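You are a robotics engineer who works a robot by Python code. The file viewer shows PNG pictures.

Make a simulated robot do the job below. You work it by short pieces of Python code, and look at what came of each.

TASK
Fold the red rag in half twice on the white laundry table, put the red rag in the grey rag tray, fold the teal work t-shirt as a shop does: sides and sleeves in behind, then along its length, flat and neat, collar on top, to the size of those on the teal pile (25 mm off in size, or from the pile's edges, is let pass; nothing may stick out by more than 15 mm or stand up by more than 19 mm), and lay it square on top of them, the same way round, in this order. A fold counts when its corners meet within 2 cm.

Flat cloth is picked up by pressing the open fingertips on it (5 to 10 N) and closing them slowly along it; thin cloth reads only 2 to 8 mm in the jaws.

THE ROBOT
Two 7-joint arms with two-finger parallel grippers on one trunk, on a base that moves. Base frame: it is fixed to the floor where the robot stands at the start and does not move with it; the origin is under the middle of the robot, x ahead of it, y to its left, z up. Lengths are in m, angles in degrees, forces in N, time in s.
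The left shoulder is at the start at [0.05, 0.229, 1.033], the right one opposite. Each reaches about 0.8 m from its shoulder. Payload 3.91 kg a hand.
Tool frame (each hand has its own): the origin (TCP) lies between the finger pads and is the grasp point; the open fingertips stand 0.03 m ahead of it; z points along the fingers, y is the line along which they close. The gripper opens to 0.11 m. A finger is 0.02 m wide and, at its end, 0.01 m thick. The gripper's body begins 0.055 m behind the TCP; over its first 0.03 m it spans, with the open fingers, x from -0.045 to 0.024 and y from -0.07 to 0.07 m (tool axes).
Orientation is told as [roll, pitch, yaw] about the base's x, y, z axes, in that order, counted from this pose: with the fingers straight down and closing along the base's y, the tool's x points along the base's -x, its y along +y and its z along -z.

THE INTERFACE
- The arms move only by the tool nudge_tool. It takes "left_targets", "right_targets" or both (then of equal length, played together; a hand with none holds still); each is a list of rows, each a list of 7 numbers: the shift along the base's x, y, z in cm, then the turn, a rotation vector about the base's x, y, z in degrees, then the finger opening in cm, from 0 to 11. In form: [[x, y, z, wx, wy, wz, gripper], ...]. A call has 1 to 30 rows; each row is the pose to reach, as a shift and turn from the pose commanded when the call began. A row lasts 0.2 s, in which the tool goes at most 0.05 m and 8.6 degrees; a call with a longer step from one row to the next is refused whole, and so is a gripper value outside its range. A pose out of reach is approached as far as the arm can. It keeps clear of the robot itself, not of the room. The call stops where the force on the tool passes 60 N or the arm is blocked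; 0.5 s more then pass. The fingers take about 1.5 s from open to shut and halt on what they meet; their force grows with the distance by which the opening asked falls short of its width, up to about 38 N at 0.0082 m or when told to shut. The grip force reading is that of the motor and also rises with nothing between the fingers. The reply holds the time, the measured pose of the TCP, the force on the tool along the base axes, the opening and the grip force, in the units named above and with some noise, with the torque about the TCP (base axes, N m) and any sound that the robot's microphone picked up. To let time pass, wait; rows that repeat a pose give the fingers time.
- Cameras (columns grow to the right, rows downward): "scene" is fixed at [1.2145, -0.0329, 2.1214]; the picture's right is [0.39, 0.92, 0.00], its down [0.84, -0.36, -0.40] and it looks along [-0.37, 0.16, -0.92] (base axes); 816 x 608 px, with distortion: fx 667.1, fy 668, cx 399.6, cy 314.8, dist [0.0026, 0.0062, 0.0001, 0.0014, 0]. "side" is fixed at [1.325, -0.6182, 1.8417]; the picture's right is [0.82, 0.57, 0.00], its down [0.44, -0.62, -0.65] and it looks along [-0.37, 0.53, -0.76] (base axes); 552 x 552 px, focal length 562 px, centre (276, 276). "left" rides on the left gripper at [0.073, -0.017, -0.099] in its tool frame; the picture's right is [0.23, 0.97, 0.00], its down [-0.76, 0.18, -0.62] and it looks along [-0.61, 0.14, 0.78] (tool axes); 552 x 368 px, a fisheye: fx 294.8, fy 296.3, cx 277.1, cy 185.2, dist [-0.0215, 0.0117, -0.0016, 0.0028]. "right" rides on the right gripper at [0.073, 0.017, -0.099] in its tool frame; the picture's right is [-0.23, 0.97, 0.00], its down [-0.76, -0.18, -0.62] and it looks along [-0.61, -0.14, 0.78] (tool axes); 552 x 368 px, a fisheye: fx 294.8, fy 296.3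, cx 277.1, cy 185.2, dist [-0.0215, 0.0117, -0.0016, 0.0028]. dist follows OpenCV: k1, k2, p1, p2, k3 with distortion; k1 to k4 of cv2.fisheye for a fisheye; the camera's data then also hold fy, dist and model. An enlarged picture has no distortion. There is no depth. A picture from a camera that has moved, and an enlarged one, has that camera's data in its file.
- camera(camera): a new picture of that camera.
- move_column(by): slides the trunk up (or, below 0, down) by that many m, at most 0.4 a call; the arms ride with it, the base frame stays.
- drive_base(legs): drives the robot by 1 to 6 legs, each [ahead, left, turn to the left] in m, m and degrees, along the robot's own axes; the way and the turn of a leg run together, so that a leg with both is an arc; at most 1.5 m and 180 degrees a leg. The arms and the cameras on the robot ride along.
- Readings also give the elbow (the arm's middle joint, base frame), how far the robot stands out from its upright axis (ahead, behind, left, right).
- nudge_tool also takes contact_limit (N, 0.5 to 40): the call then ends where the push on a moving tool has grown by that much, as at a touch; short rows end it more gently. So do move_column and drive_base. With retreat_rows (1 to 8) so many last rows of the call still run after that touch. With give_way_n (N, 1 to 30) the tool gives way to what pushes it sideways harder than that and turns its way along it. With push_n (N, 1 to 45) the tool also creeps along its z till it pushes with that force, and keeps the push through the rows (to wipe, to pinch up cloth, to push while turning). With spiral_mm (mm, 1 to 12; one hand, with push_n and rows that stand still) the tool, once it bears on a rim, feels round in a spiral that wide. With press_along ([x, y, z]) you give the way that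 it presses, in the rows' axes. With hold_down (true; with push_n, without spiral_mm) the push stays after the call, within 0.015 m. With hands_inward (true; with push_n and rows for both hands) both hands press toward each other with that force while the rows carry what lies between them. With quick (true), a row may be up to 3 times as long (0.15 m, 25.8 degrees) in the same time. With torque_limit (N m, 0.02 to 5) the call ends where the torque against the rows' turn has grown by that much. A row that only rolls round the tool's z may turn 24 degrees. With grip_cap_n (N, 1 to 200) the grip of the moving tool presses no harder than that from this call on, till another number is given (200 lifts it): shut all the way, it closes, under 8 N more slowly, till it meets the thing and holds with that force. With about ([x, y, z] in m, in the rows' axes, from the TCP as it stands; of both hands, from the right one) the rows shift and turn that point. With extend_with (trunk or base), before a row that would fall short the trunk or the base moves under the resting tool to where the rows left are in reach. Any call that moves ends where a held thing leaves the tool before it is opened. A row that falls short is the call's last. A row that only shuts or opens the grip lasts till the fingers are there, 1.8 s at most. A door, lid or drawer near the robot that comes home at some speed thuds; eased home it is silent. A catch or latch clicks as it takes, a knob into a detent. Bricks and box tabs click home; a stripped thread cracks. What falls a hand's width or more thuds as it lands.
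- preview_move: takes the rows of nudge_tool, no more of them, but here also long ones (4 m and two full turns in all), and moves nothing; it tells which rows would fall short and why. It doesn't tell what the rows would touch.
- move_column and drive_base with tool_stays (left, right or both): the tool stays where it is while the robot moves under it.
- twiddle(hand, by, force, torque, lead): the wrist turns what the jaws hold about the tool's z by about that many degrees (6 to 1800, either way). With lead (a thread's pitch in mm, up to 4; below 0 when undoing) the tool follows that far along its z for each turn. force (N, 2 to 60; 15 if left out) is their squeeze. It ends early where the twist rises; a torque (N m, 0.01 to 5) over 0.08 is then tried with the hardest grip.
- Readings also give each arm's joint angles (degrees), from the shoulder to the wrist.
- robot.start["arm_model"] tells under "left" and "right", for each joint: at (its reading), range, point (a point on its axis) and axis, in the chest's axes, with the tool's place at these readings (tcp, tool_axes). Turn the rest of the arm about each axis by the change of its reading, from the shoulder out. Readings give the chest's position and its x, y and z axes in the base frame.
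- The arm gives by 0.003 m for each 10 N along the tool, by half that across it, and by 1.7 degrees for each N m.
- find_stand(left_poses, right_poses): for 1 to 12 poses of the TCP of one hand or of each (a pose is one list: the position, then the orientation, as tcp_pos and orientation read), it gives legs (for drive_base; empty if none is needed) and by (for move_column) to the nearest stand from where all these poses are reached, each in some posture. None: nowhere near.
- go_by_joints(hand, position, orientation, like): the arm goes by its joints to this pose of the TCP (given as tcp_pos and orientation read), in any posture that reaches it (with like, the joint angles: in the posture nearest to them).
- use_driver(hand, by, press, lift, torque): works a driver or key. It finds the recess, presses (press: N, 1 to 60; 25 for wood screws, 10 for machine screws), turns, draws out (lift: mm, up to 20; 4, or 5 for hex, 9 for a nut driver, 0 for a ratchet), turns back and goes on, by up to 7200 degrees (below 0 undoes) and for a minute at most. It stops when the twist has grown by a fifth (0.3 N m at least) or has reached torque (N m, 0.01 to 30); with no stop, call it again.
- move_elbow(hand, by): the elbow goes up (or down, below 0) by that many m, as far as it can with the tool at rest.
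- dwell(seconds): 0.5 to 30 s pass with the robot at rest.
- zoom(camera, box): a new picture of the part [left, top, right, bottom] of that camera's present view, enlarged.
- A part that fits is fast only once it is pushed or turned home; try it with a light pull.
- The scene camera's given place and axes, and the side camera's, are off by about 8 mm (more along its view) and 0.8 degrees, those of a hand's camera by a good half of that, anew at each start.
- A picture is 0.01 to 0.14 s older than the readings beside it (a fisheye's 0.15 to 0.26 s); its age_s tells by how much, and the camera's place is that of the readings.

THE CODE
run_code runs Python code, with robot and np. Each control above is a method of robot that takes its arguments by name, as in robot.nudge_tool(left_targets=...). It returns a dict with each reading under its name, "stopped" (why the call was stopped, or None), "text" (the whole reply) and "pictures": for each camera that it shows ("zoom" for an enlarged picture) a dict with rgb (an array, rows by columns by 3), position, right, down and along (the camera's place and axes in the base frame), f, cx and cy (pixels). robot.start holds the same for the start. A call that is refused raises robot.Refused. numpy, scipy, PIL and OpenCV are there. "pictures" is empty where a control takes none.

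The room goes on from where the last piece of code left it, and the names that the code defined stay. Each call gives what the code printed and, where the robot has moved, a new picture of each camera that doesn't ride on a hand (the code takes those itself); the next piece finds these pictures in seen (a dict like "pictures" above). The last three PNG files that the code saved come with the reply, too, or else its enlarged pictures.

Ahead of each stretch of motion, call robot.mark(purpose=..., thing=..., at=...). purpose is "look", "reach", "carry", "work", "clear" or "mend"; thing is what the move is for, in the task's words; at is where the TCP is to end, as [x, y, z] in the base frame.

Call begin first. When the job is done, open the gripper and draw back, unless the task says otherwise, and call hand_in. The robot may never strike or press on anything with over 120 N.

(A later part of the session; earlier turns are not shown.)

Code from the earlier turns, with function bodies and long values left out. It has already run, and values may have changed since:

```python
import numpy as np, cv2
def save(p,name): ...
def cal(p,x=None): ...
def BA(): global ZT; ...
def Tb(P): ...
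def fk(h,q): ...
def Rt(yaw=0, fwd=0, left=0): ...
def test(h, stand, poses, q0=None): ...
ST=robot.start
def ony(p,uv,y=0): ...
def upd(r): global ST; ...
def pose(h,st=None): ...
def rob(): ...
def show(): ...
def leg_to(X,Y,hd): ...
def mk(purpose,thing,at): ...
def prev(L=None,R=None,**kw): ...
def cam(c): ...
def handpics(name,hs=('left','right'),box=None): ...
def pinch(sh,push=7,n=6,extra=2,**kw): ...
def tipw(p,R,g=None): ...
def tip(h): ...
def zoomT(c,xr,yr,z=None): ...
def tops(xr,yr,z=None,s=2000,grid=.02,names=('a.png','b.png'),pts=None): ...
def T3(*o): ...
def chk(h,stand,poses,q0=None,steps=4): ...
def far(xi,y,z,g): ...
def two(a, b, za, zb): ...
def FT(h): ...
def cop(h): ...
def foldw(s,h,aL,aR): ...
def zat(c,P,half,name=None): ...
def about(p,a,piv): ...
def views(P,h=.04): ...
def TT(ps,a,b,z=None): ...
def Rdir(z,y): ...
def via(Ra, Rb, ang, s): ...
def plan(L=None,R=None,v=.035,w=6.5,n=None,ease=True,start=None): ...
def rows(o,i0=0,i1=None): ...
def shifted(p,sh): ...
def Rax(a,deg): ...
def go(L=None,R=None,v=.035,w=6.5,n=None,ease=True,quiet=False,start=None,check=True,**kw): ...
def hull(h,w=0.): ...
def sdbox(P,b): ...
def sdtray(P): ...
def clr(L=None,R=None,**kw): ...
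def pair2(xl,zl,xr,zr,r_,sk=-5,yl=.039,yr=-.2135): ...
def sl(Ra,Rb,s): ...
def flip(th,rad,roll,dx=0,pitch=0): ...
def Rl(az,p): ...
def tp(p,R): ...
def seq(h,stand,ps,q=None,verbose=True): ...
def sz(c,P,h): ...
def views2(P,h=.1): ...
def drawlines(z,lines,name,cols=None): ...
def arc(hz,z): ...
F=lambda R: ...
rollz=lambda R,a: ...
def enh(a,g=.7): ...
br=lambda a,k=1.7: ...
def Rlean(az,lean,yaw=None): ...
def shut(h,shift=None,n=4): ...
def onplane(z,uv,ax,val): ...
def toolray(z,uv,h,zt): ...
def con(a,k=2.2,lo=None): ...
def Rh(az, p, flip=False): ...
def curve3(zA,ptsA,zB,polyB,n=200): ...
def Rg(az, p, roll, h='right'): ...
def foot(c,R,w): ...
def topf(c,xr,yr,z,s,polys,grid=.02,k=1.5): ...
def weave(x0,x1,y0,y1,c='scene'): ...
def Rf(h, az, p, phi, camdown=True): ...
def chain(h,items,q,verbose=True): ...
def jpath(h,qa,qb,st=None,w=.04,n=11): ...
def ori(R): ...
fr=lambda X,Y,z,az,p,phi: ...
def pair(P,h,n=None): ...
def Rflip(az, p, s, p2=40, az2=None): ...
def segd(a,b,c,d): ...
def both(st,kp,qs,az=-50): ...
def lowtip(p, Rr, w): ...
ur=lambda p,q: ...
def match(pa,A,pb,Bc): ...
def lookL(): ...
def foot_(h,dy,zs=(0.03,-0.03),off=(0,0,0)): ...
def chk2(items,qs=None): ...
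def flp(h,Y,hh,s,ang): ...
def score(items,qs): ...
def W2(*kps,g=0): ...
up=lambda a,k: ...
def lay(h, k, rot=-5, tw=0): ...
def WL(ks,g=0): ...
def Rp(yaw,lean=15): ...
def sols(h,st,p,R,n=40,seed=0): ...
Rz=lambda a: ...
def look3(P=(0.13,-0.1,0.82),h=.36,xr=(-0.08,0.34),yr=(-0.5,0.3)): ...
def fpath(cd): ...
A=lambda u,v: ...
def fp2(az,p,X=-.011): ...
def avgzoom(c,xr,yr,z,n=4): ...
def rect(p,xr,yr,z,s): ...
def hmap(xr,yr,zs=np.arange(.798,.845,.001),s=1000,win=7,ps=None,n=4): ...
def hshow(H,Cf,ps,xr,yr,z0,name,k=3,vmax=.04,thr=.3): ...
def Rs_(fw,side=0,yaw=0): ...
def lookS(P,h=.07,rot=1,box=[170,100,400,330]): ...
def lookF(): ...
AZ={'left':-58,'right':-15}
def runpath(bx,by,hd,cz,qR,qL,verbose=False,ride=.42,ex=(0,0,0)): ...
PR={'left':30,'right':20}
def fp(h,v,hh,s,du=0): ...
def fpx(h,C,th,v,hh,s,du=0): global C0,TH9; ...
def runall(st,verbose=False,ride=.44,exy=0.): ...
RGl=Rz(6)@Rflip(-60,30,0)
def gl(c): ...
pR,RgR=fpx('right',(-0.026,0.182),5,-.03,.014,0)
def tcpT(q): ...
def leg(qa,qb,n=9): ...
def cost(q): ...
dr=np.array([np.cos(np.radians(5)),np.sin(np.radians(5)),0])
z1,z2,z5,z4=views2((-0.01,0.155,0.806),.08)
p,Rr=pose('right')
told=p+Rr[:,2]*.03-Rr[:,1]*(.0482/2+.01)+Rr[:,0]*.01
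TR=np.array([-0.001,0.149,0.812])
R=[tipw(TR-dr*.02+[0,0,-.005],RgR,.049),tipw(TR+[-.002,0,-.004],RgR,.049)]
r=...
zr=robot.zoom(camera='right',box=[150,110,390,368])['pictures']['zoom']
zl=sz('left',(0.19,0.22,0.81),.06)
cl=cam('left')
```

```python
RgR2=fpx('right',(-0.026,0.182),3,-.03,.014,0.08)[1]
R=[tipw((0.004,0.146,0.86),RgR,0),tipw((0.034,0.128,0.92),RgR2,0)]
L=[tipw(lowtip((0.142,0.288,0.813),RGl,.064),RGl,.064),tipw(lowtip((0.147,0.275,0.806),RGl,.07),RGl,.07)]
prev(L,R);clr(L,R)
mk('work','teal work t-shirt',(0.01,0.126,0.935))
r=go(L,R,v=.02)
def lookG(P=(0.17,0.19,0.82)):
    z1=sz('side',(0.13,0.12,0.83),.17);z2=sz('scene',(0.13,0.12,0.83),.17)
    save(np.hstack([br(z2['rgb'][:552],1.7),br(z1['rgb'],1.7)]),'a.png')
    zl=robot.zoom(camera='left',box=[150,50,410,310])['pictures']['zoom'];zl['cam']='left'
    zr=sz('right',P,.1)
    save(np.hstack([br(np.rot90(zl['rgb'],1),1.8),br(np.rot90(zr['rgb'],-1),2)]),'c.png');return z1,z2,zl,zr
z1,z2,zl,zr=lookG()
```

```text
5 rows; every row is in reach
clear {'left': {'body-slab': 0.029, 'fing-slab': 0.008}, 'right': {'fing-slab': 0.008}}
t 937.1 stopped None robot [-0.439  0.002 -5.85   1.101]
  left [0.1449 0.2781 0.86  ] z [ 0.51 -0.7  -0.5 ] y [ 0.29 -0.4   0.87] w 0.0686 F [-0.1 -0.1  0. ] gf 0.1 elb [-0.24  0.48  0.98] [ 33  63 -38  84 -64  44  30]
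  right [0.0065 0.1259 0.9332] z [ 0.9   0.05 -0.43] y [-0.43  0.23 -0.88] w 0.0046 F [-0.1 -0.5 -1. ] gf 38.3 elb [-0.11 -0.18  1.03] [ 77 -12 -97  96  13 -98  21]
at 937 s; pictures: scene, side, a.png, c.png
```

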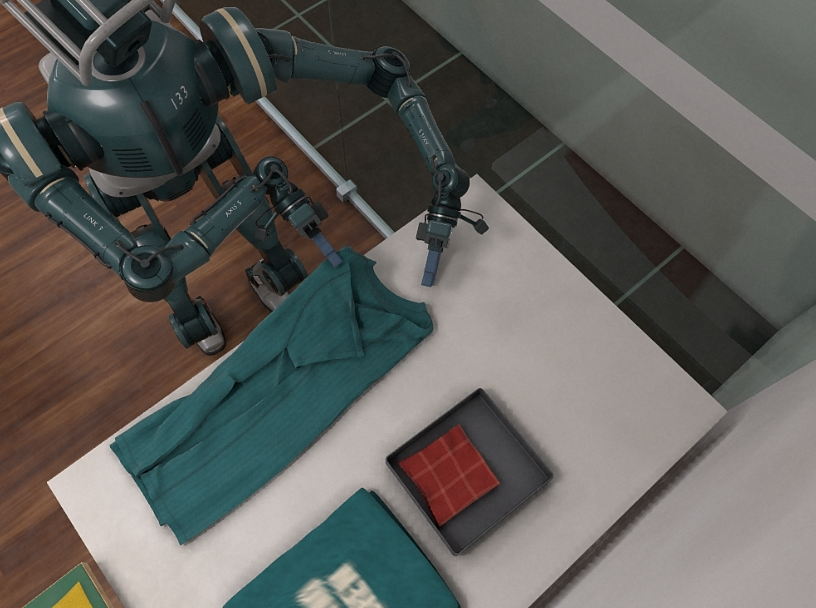

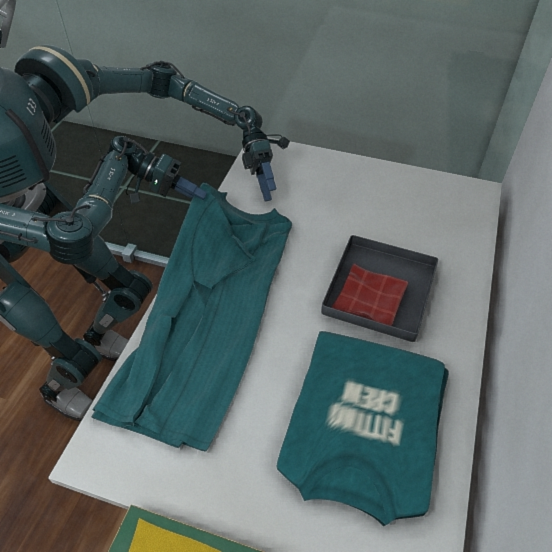

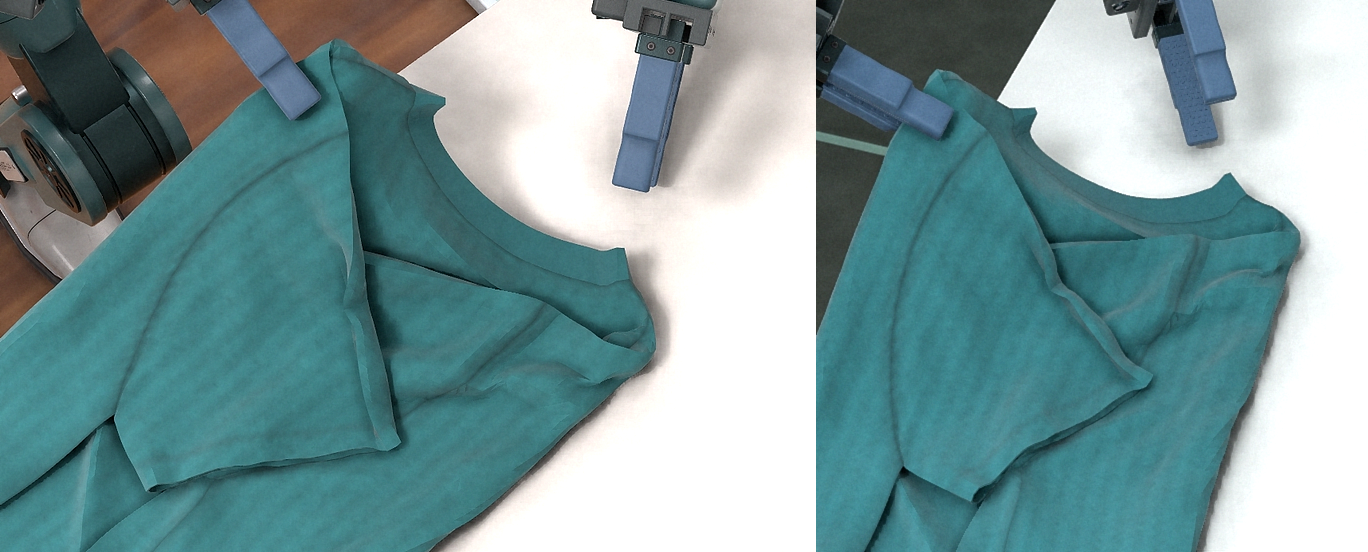

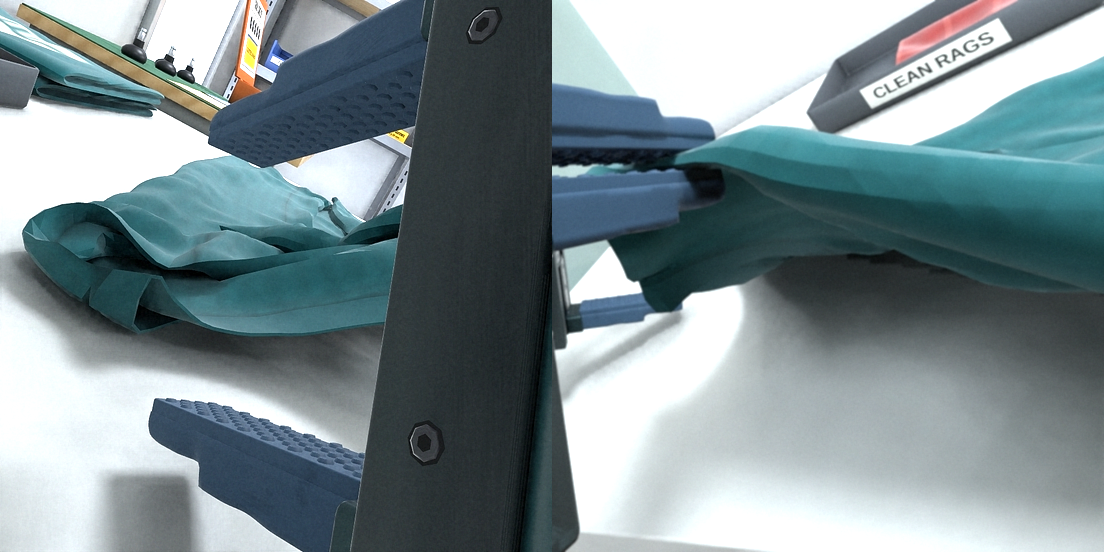

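```python
RgR3=fpx('right',(-0.026,0.182),3,-.03,.014,0.14)[1]
R=[tipw((0.048,0.12,0.942),sl(RgR2,RgR3,.6),0),tipw((0.056,0.114,0.957),RgR3,0)]
L=[tipw(lowtip((0.138,0.262,0.8035),RGl,.07),RGl,.07),tipw(lowtip((0.138,0.25,0.802),RGl,.07),RGl,.07)]
prev(L,R);clr(L,R)
mk('reach','teal work t-shirt',(0.2,0.18,0.85))
r=go(L,R,v=.015)
z1,z2,zl,zr=lookG()
```

```text
2 rows; every row is in reach
clear {'left': {'body-slab': 0.025, 'fing-slab': 0.004}, 'right': {}}
t 938.3 stopped None robot [-0.439  0.002 -5.85   1.101]
  left [0.136  0.2523 0.8557] z [ 0.51 -0.7  -0.5 ] y [ 0.29 -0.4   0.87] w 0.0686 F [-0.2  0.2 -0.1] gf 0.0 elb [-0.24  0.48  0.98] [ 32  63 -40  89 -67  40  34]
  right [0.0284 0.1132 0.9682] z [ 0.92  0.05 -0.39] y [-0.38  0.41 -0.83] w 0.0046 F [-0. -1. -1.] gf 37.4 elb [-0.11 -0.2   1.03] [ 77  -9 -91  97  11 -98  26]
at 938 s; pictures: scene, side, a.png, c.png
```

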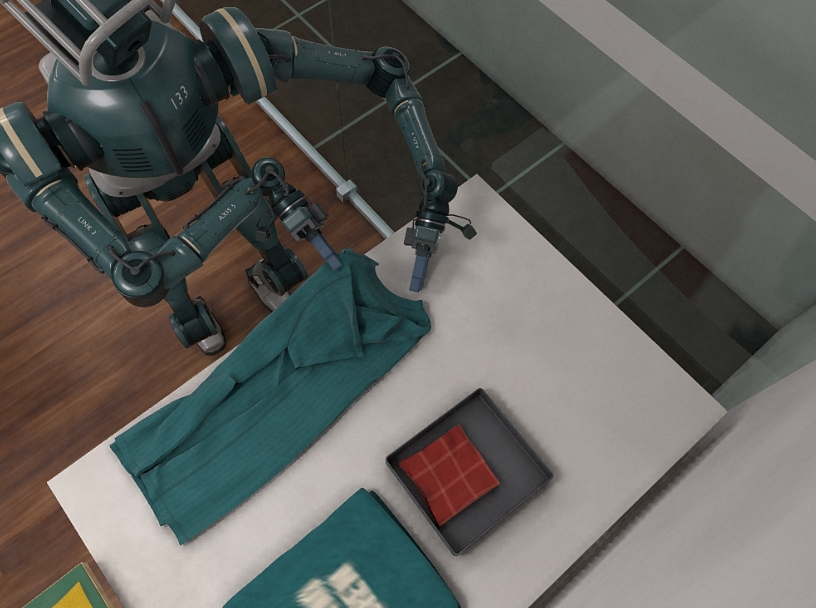

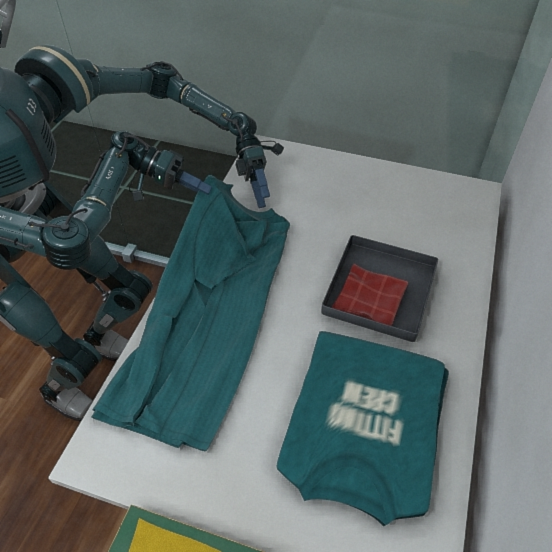

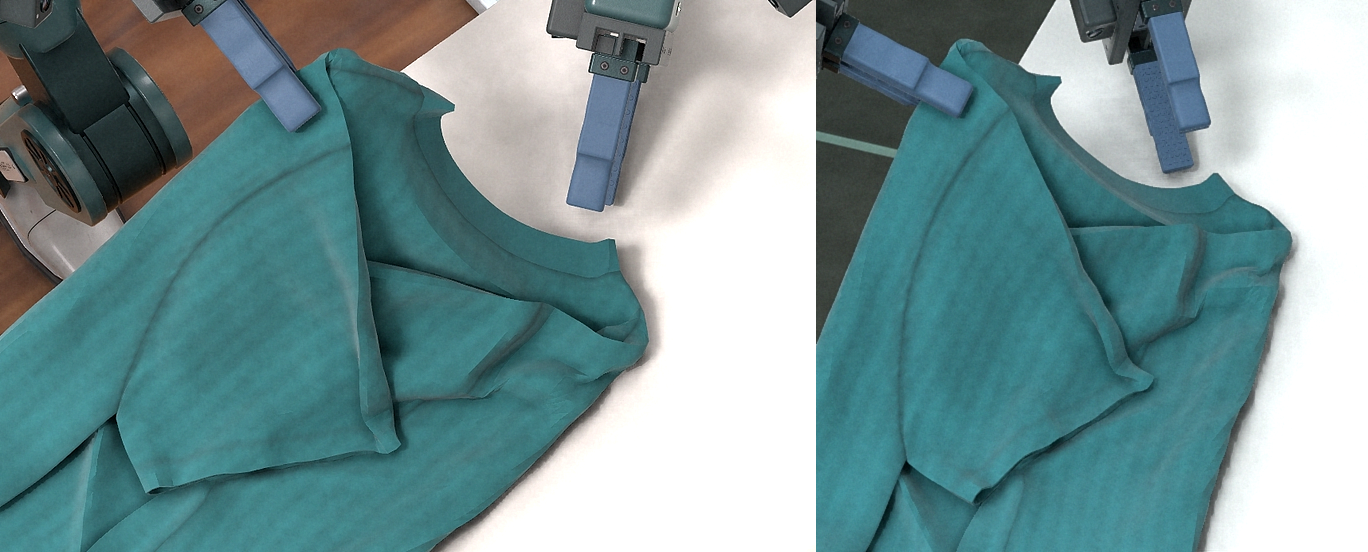

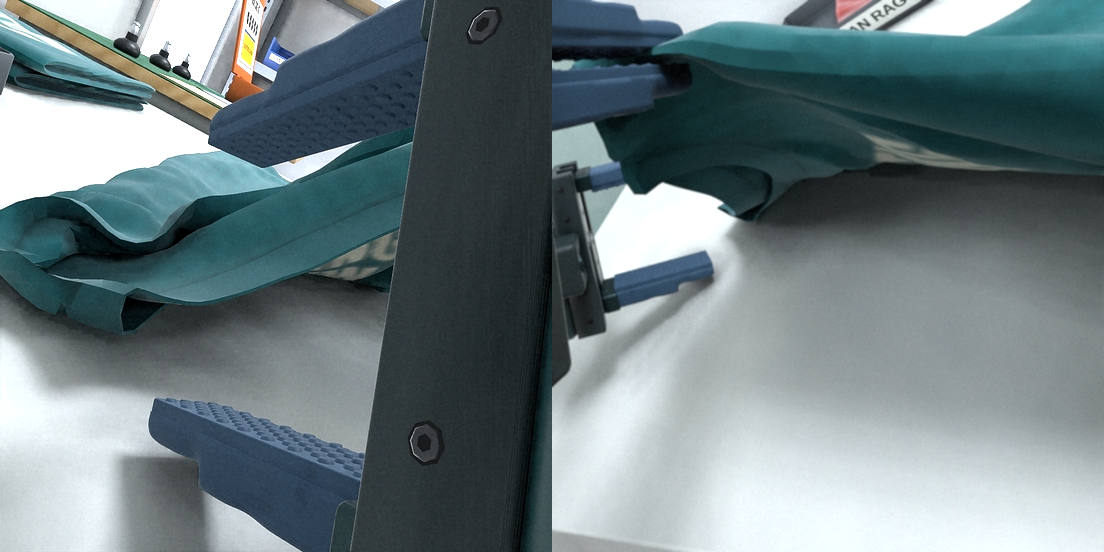

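```python
print('far peak',T3((z2,(613,240)),(z1,(1217-816,174))))
print('peak base',T3((z2,(618,271)),(z1,(1236-816,195))))
print('near peak',T3((z2,(454,106)),(z1,(1060-816,77))))
print('far corner',T3((z2,(646,338)),(z1,(1291-816,238))))
print('sleeve corner',T3((z2,(399,445)),(z1,(1151-816,381))))
un=lambda x,y:(551-y,x)   # rot90(+1) picture -> source
print('peak low',T3((zl,un(123,332)),(zr,(218,551-(752-552)))))
p,Rr=pose('left');print('low tip told',(p+Rr[:,2]*.03-Rr[:,1]*(.0686/2+.01)).round(4))
```

```text
far peak (array([0.1721, 0.2358, 0.8243]), array([0.0001, 0.0001]))
peak base (array([0.1872, 0.2274, 0.8182]), array([0.0006, 0.0006]))
near peak (array([0.0885, 0.1885, 0.9218]), array([0.0001, 0.0001]))
far corner (array([0.2257, 0.2177, 0.8014]), array([0.0024, 0.0024]))
sleeve corner (array([0.1861, 0.0674, 0.8089]), array([0.0001, 0.0001]))
peak low (array([0.1703, 0.2216, 0.8072]), array([0.0023, 0.0023]))
low tip told [0.1384 0.2491 0.8023]
at 938 s; pictures: none, as the robot has not moved
```

```python
c_=curve3(z2,[(585,239),(560,235),(525,222),(500,205),(470,175)],z1,[(x-816,y) for x,y in [(1217,174),(1200,183),(1180,187),(1150,186),(1120,172),(1095,155),(1070,128),(1052,97)]])
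zr2=sz('right',(0.15,0.19,0.83),.055);zl2=sz('left',(0.16,0.205,0.82),.045)
save(np.hstack([br(np.rot90(zl2['rgb'],1),2),br(np.rot90(zr2['rgb'],-1),2.6)]),'a.png')
```

```text
(585, 239) [379. 184.] [0.1607 0.2247 0.8221] 0.0001
(560, 235) [358. 187.] [0.1509 0.2139 0.8264] 0.0001
(525, 222) [329. 184.] [0.1359 0.2004 0.8371] 0.0001
(500, 205) [305. 173.] [0.1236 0.1922 0.8502] 0.0001
(470, 175) [274. 149.] [0.1066 0.1845 0.8716] 0.0001
at 938 s; pictures: a.png
```

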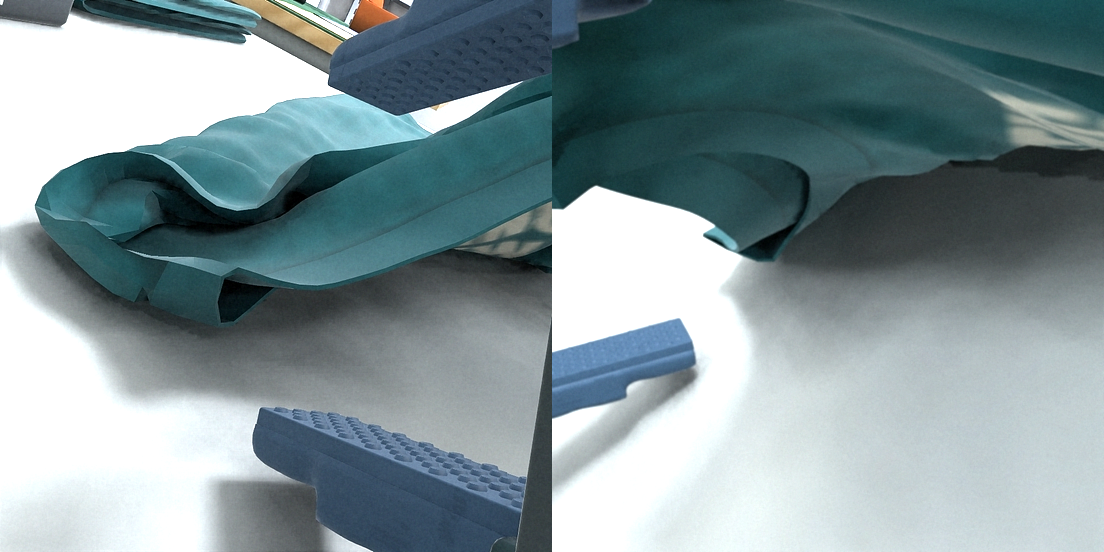

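```python
L=[tipw(lowtip((0.137,0.215,0.8015),RGl,.07),RGl,.07),tipw(lowtip((0.145,0.185,0.8012),RGl,.07),RGl,.07),tipw(lowtip((0.155,0.17,0.8014),RGl,.07),RGl,.07)]
prev(L);clr(L)
r=go(L,v=.014,contact_limit=4)
z1,z2,zl,zr=lookG((0.16,0.17,0.82))
```

```text
3 rows; every row is in reach
clear {'left': {'body-slab': 0.024, 'fing-slab': 0.003}}
t 942.1 stopped None robot [-0.439  0.002 -5.85   1.101]
  left [0.1541 0.1732 0.8556] z [ 0.51 -0.7  -0.5 ] y [ 0.3  -0.4   0.87] w 0.0686 F [-0.  -0.1  0.1] gf 0.1 elb [-0.21  0.45  0.96] [ 41  54 -49  91 -83  35  51]
  right [0.0284 0.1132 0.968 ] z [ 0.92  0.05 -0.39] y [-0.38  0.41 -0.83] w 0.0046 F [ 0.  -0.9 -1.1] gf 38.1 elb [-0.11 -0.2   1.03] [ 77  -9 -91  97  11 -98  26]
at 942 s; pictures: scene, side, a.png, c.png
```

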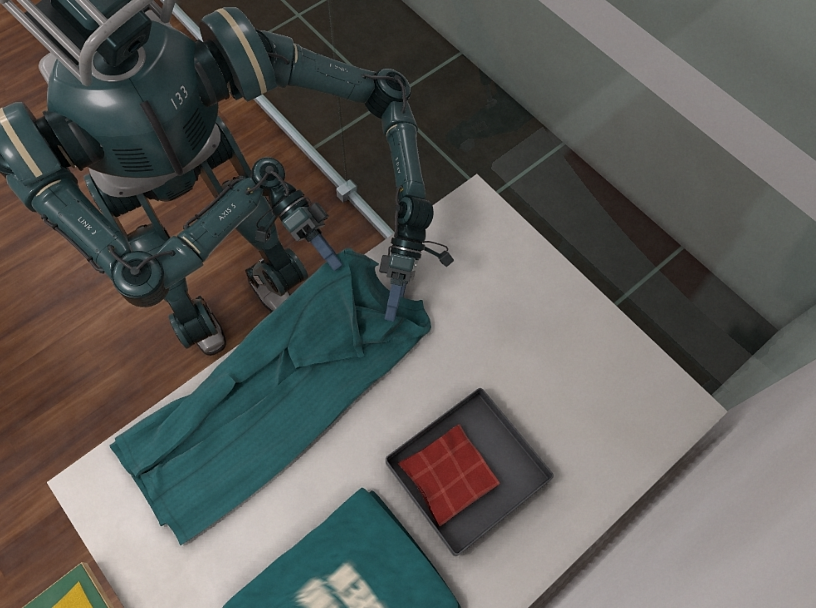

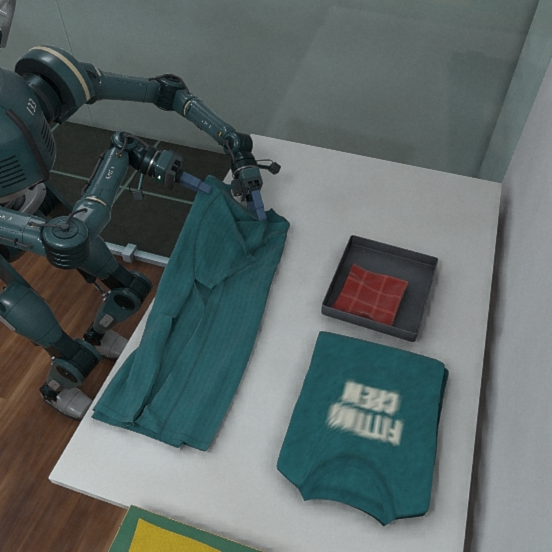

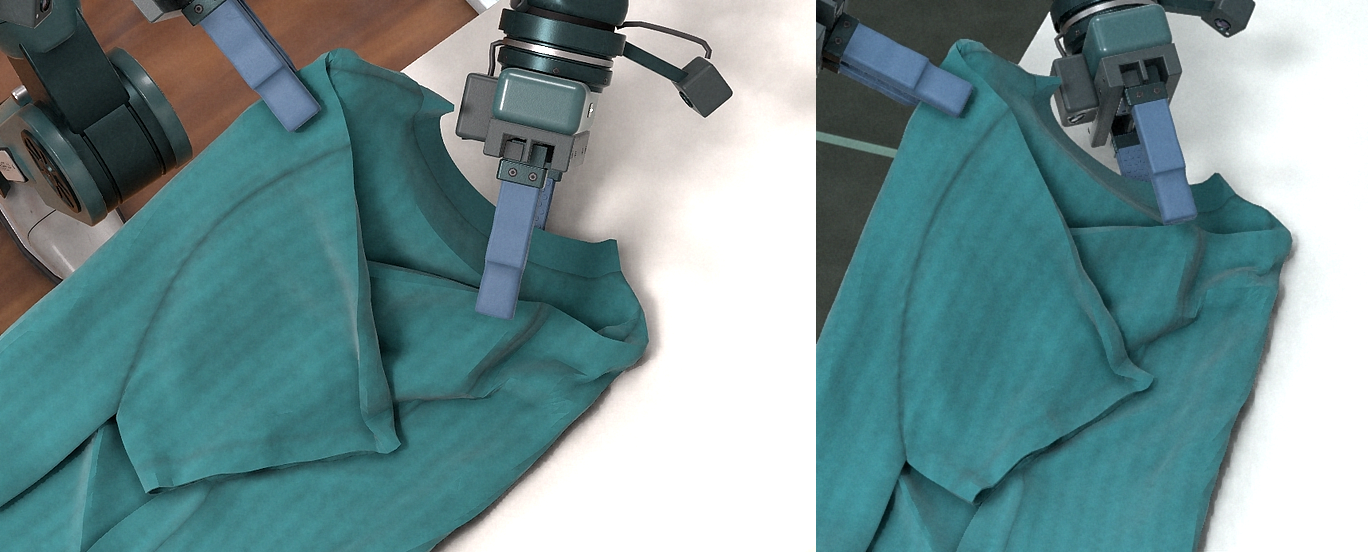

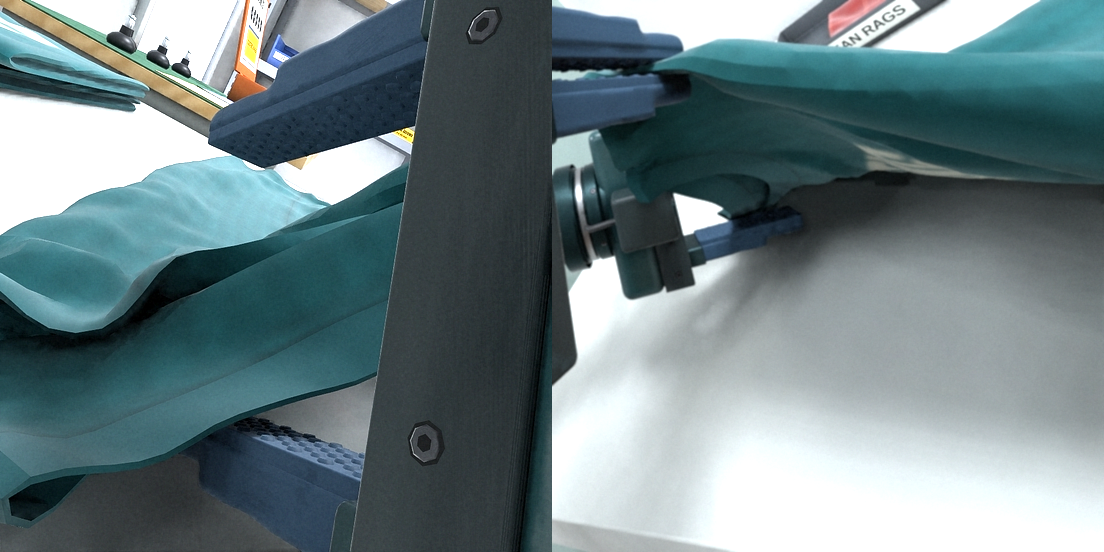

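```python
L=[tipw(lowtip((0.165,0.163,0.8016),RGl,.07),RGl,.07),tipw(lowtip((0.18,0.16,0.803),RGl,.07),RGl,.07),tipw(lowtip((0.193,0.15,0.8055),RGl,.07),RGl,.07)]
R=[tipw((0.055,0.115,0.958),RgR3,0),tipw((0.053,0.116,0.958),RgR3,0),tipw((0.049,0.117,0.957),RgR3,0)]
prev(L,R)
r=go(L,R,v=.008,contact_limit=4)
z1,z2,zl,zr=lookG((0.18,0.16,0.82))
fl=foot_('left',-.0353,off=(0,.006,0))
save(topf('scene',(0.06,0.27),(0.02,0.28),0.825,3000,[fl]),'b.png')
```

```text
2 rows; every row is in reach
t 944.5 stopped None robot [-0.439  0.002 -5.85   1.101]
  left [0.1895 0.1524 0.8596] z [ 0.51 -0.7  -0.5 ] y [ 0.3  -0.4   0.87] w 0.0686 F [-0.2  0.2  0.1] gf 0.1 elb [-0.18  0.42  0.96] [ 47  47 -50  82 -85  38  50]
  right [0.0217 0.1157 0.9694] z [ 0.92  0.04 -0.4 ] y [-0.38  0.41 -0.83] w 0.0046 F [ 0.  -0.6 -1. ] gf 38.0 elb [-0.11 -0.19  1.03] [ 77 -10 -91  98  11 -99  26]
at 944 s; pictures: scene, side, a.png, c.png, b.png
```

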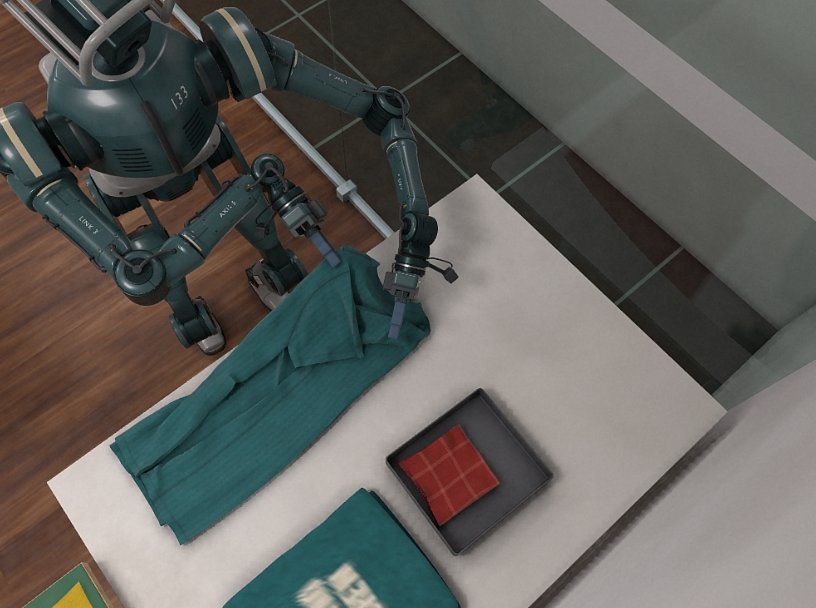

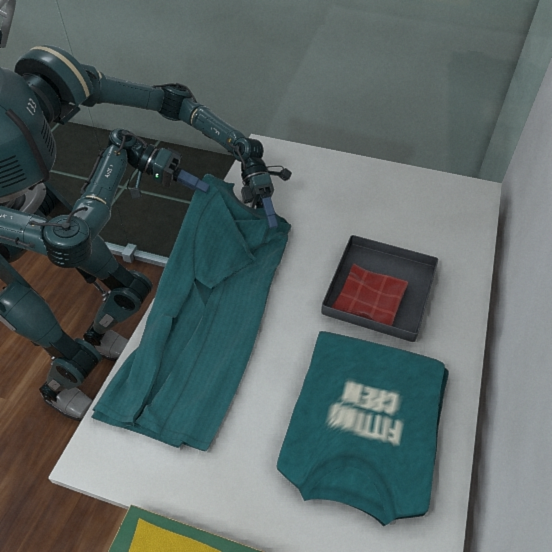

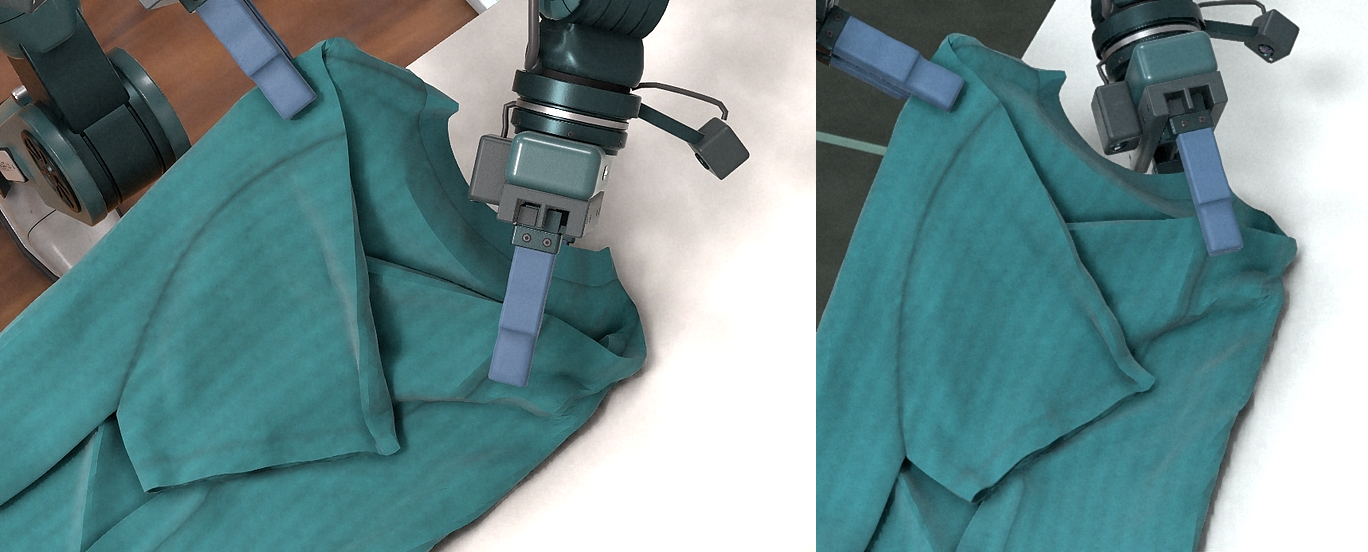

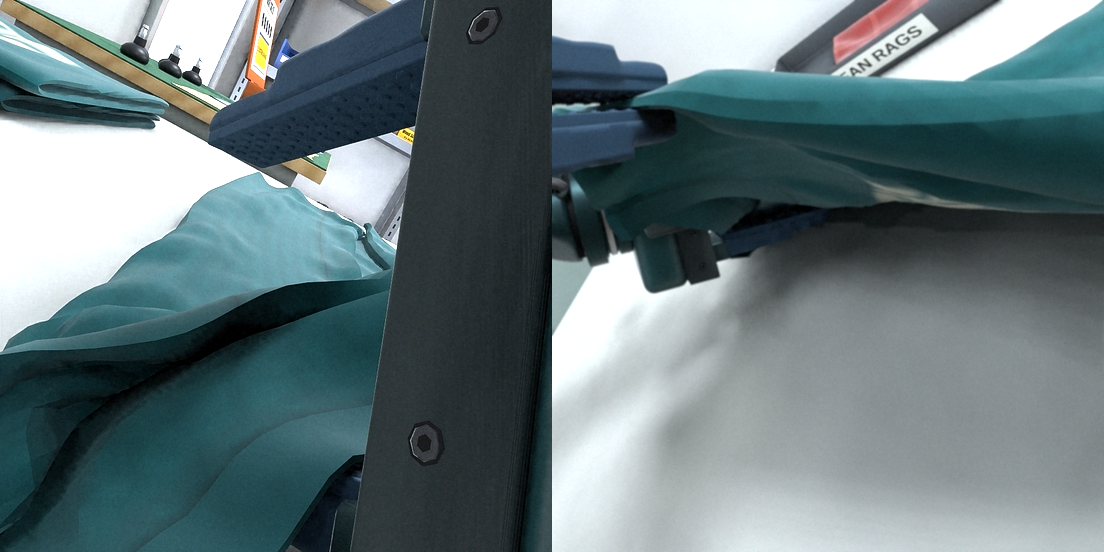

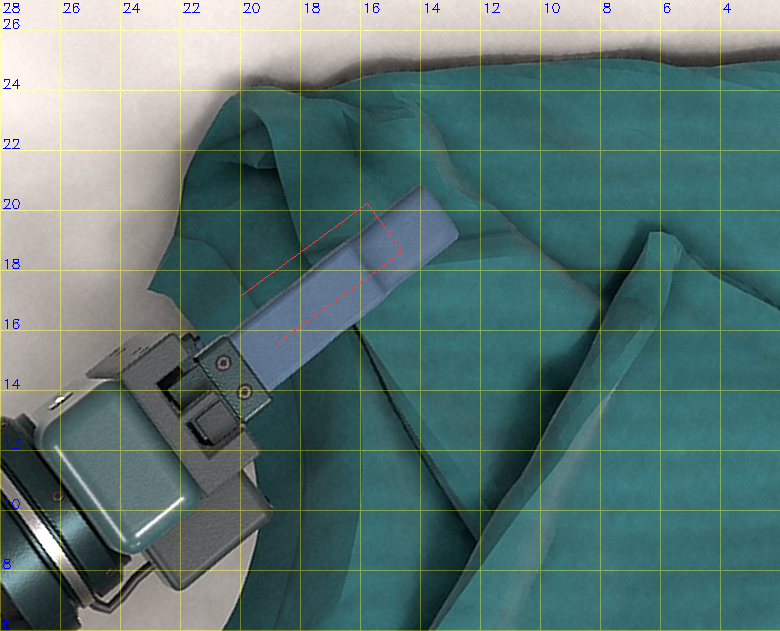

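```python
t=tip('left');print(t)
r=go(L=[tipw(t+[.001,.009,-.004],RGl,0)],R=[tipw((0.05,0.117,0.951),RgR3,0)],n=7,quiet=True)
r=go(L=[(None,None,0)],n=2)
z1,z2,zl,zr=lookG((0.18,0.16,0.82))
save(topf('scene',(-0.03,0.28),(-0.14,0.27),0.83,2200,[]),'b.png');print(tip('left'),tip('right'))
```

```text
[0.2049 0.1315 0.8446]
t 951.7 stopped None robot [-0.439  0.002 -5.85   1.101]
  left [0.191  0.1609 0.856 ] z [ 0.51 -0.7  -0.5 ] y [ 0.29 -0.41  0.87] w 0.0056 F [ 0.1 -0.   0.2] gf 4.6 elb [-0.18  0.42  0.96] [ 46  47 -49  81 -82  39  47]
  right [0.0222 0.1155 0.9629] z [ 0.92  0.05 -0.4 ] y [-0.38  0.41 -0.83] w 0.0046 F [-0.4 -0.8 -0.7] gf 37.7 elb [-0.11 -0.19  1.03] [ 77  -9 -92  98  10 -98  26]
[0.2061 0.1398 0.841 ] [0.0497 0.117  0.951 ]
at 952 s; pictures: scene, side, a.png, c.png, b.png
```

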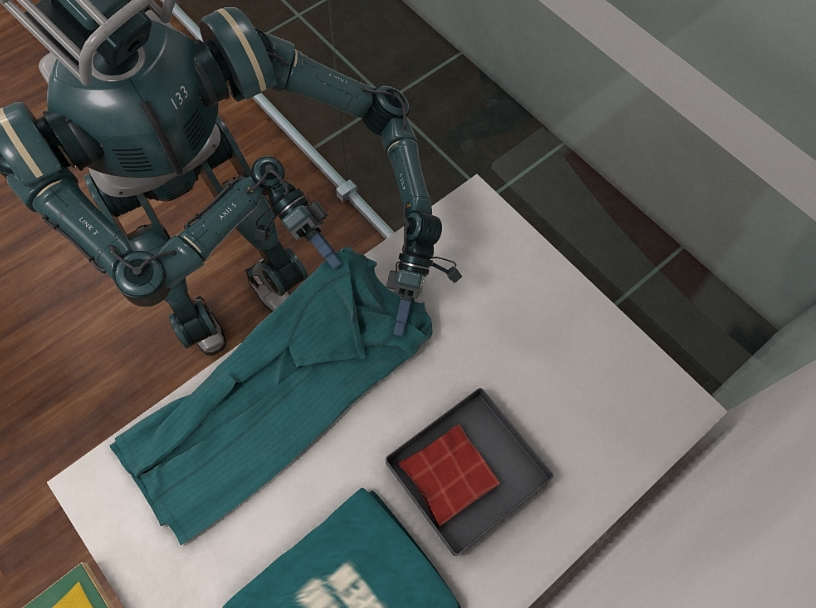

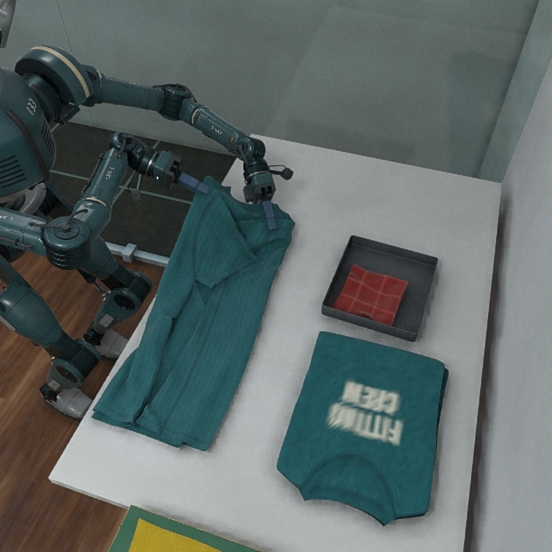

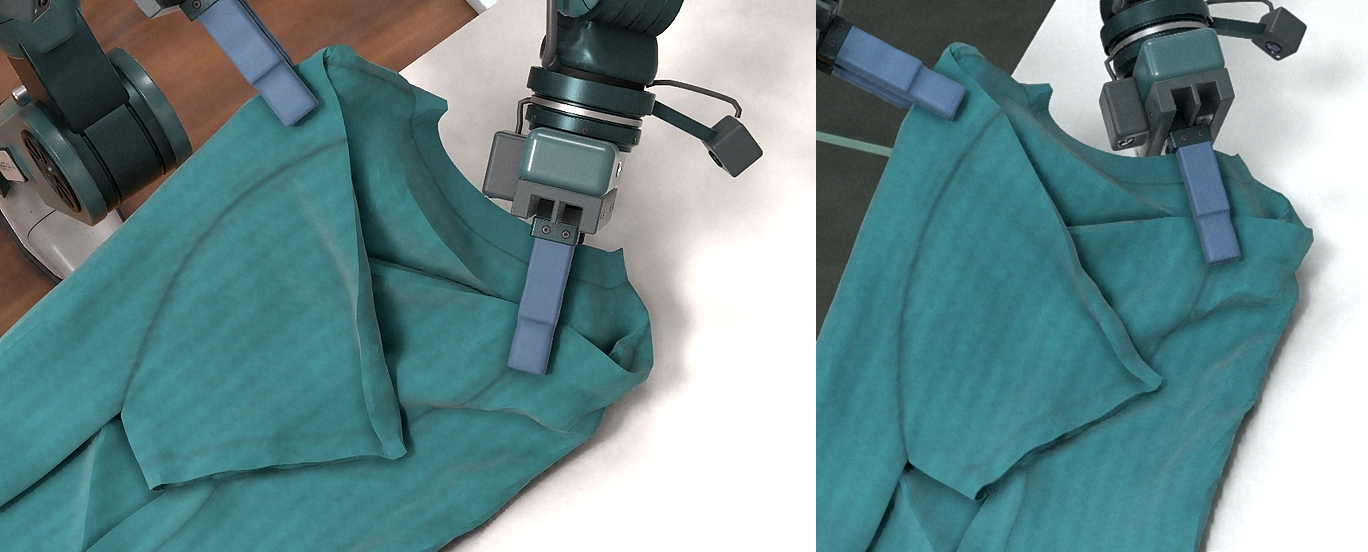

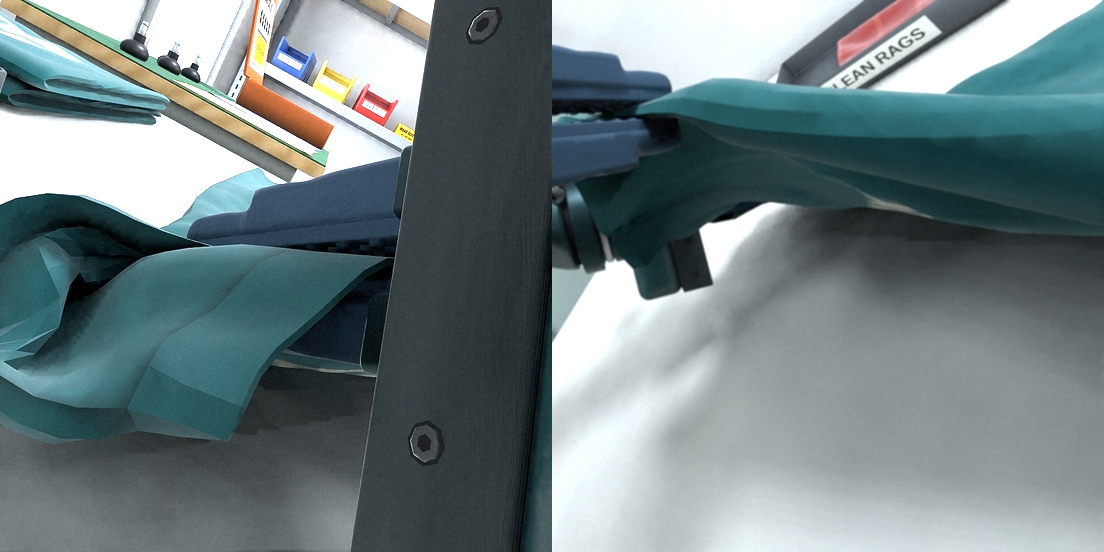

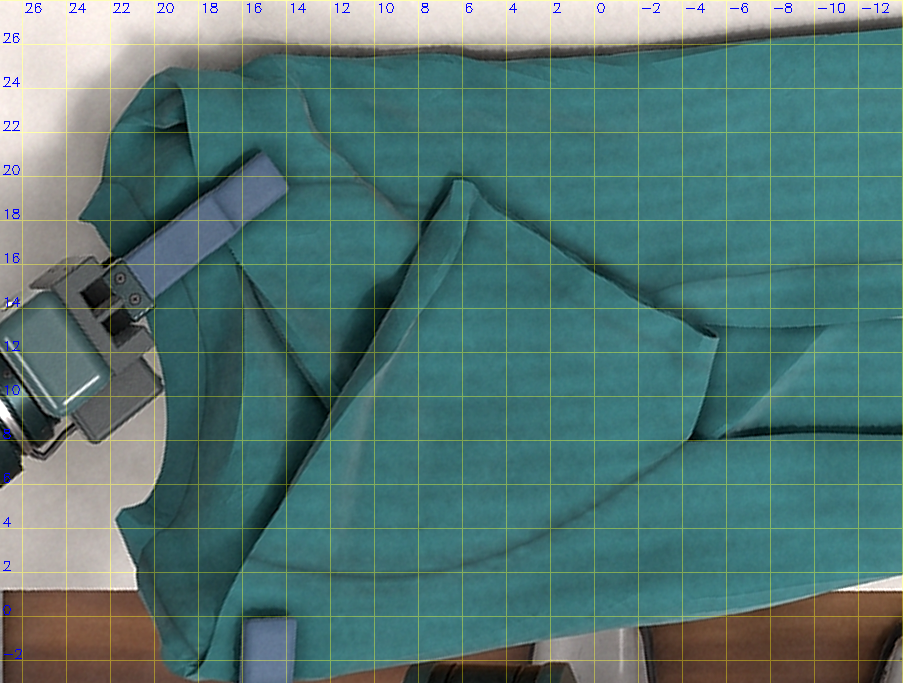

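```python
r_=robot.camera(camera='left');print(r_['text'][:600]);print([k for k in r_.keys()])
print(ST['text'][:1500])
```

```text
taken
['stopped', 'text', 'taken', 'pictures']
time: 951.7
left_tcp_pos: [0.7295, 0.2019, 0.856]
left_orientation: [59.9, 0.0, -127.2]
left_ft_force: [0.1, 0.0, 0.2]
left_mean force: [0.0, -0.03, 0.07]
left_wrist_torque: [0.02, 0.01, -0.01]
left_width: 0.0056
left_gripper_force: 4.6
left_joint angles: [46.1, 47.4, -49.1, 81.0, -82.3, 39.3, 47.0]
left_elbow: [0.301, 0.3439, 0.9571]
right_tcp_pos: [0.5815, 0.109, 0.9629]
right_orientation: [-64.5, -23.1, 99.7]
right_ft_force: [-0.1, -0.9, -0.7]
right_mean force: [0.04, -0.79, -0.82]
right_wrist_torque: [0.12, -0.14, 0.1]
right_width: 0.0046
right_gripper_force: 37.7
right_joint angles: [76.6, -9.4, -91.6, 97.7, 10.2, -98.3, 26.3]
right_elbow: [0.543, -0.225, 1.0301]
left joints allow a turn about the tool's z of: [220.0, -130.0]
trunk travel left (down, up): [-0.322, 0.181]
robot x, y, heading: [0.1733, -0.1344, 11.2]
stands out: [0.64, 0.3, 0.52, 0.3]
chest position: [0.1747, -0.1368, 1.1012]
chest axes: [[0.9806, 0.1962, 0.0], [-0.1962, 0.9806, 0.0], [0.0, 0.0, 1.0]]
stops so far: 1
at 952 s; pictures: none, as the robot has not moved
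```

```python
AZ['left']=-59;AZ['right']=0;PR['right']=28
def FP(h,X,Y,hh,s,th=0):
    R_=fpx(h,(0,0),th,0,0,s)[1];return np.array([X,Y,ZT+hh]),R_
def W2(ks,gl=0,gr=0):
    # ks: (Xright, Yright, h, dY left, dh left, sL, sR, th)
    L=[tipw(*FP('left',k[0]+SEP,k[1]+k[3],k[2]+k[4],k[5],k[7]),gl) for k in ks]
    R=[tipw(*FP('right',k[0],k[1],k[2],k[6],k[7]),gr) for k in ks]
    return L,R
SEP=.19
L,R=W2([(0.053,0.174,.052,-.018,-.008,.03,.08,-1)])
L=[tipw(*FP('left',0.229,0.146,.043,.01,2),0)]+L
R=[tipw(*FP('right',0.05,0.148,.108,.11,1),0)]+R
prev(L,R)
mk('work','teal work t-shirt',(0.13,0.17,0.86))
r=go(L,R,v=.018)
z1,z2=look3()
zr=sz('right',(0.12,0.10,0.83),.12);save(br(np.rot90(zr['rgb'],-1),2),'c.png')
```

```text
4 rows; every row is in reach
t 953.8 stopped None robot [-0.439  0.002 -5.85   1.102]
  left [0.2298 0.1782 0.8579] z [ 0.43 -0.72 -0.54] y [ 0.23 -0.49  0.84] w 0.0056 F [-0.4 -0.4  0. ] gf 4.4 elb [-0.14  0.39  0.96] [ 53  40 -47  63 -76  52  29]
  right [0.0257 0.1747 0.8624] z [ 0.9  -0.01 -0.43] y [-0.41  0.26 -0.88] w 0.0046 F [-0.1 -0.5 -0.2] gf 37.7 elb [-0.14 -0.12  1.  ] [  68  -23 -102   73    8  -91   25]
at 954 s; pictures: scene, side, a.png, b.png, c.png
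```

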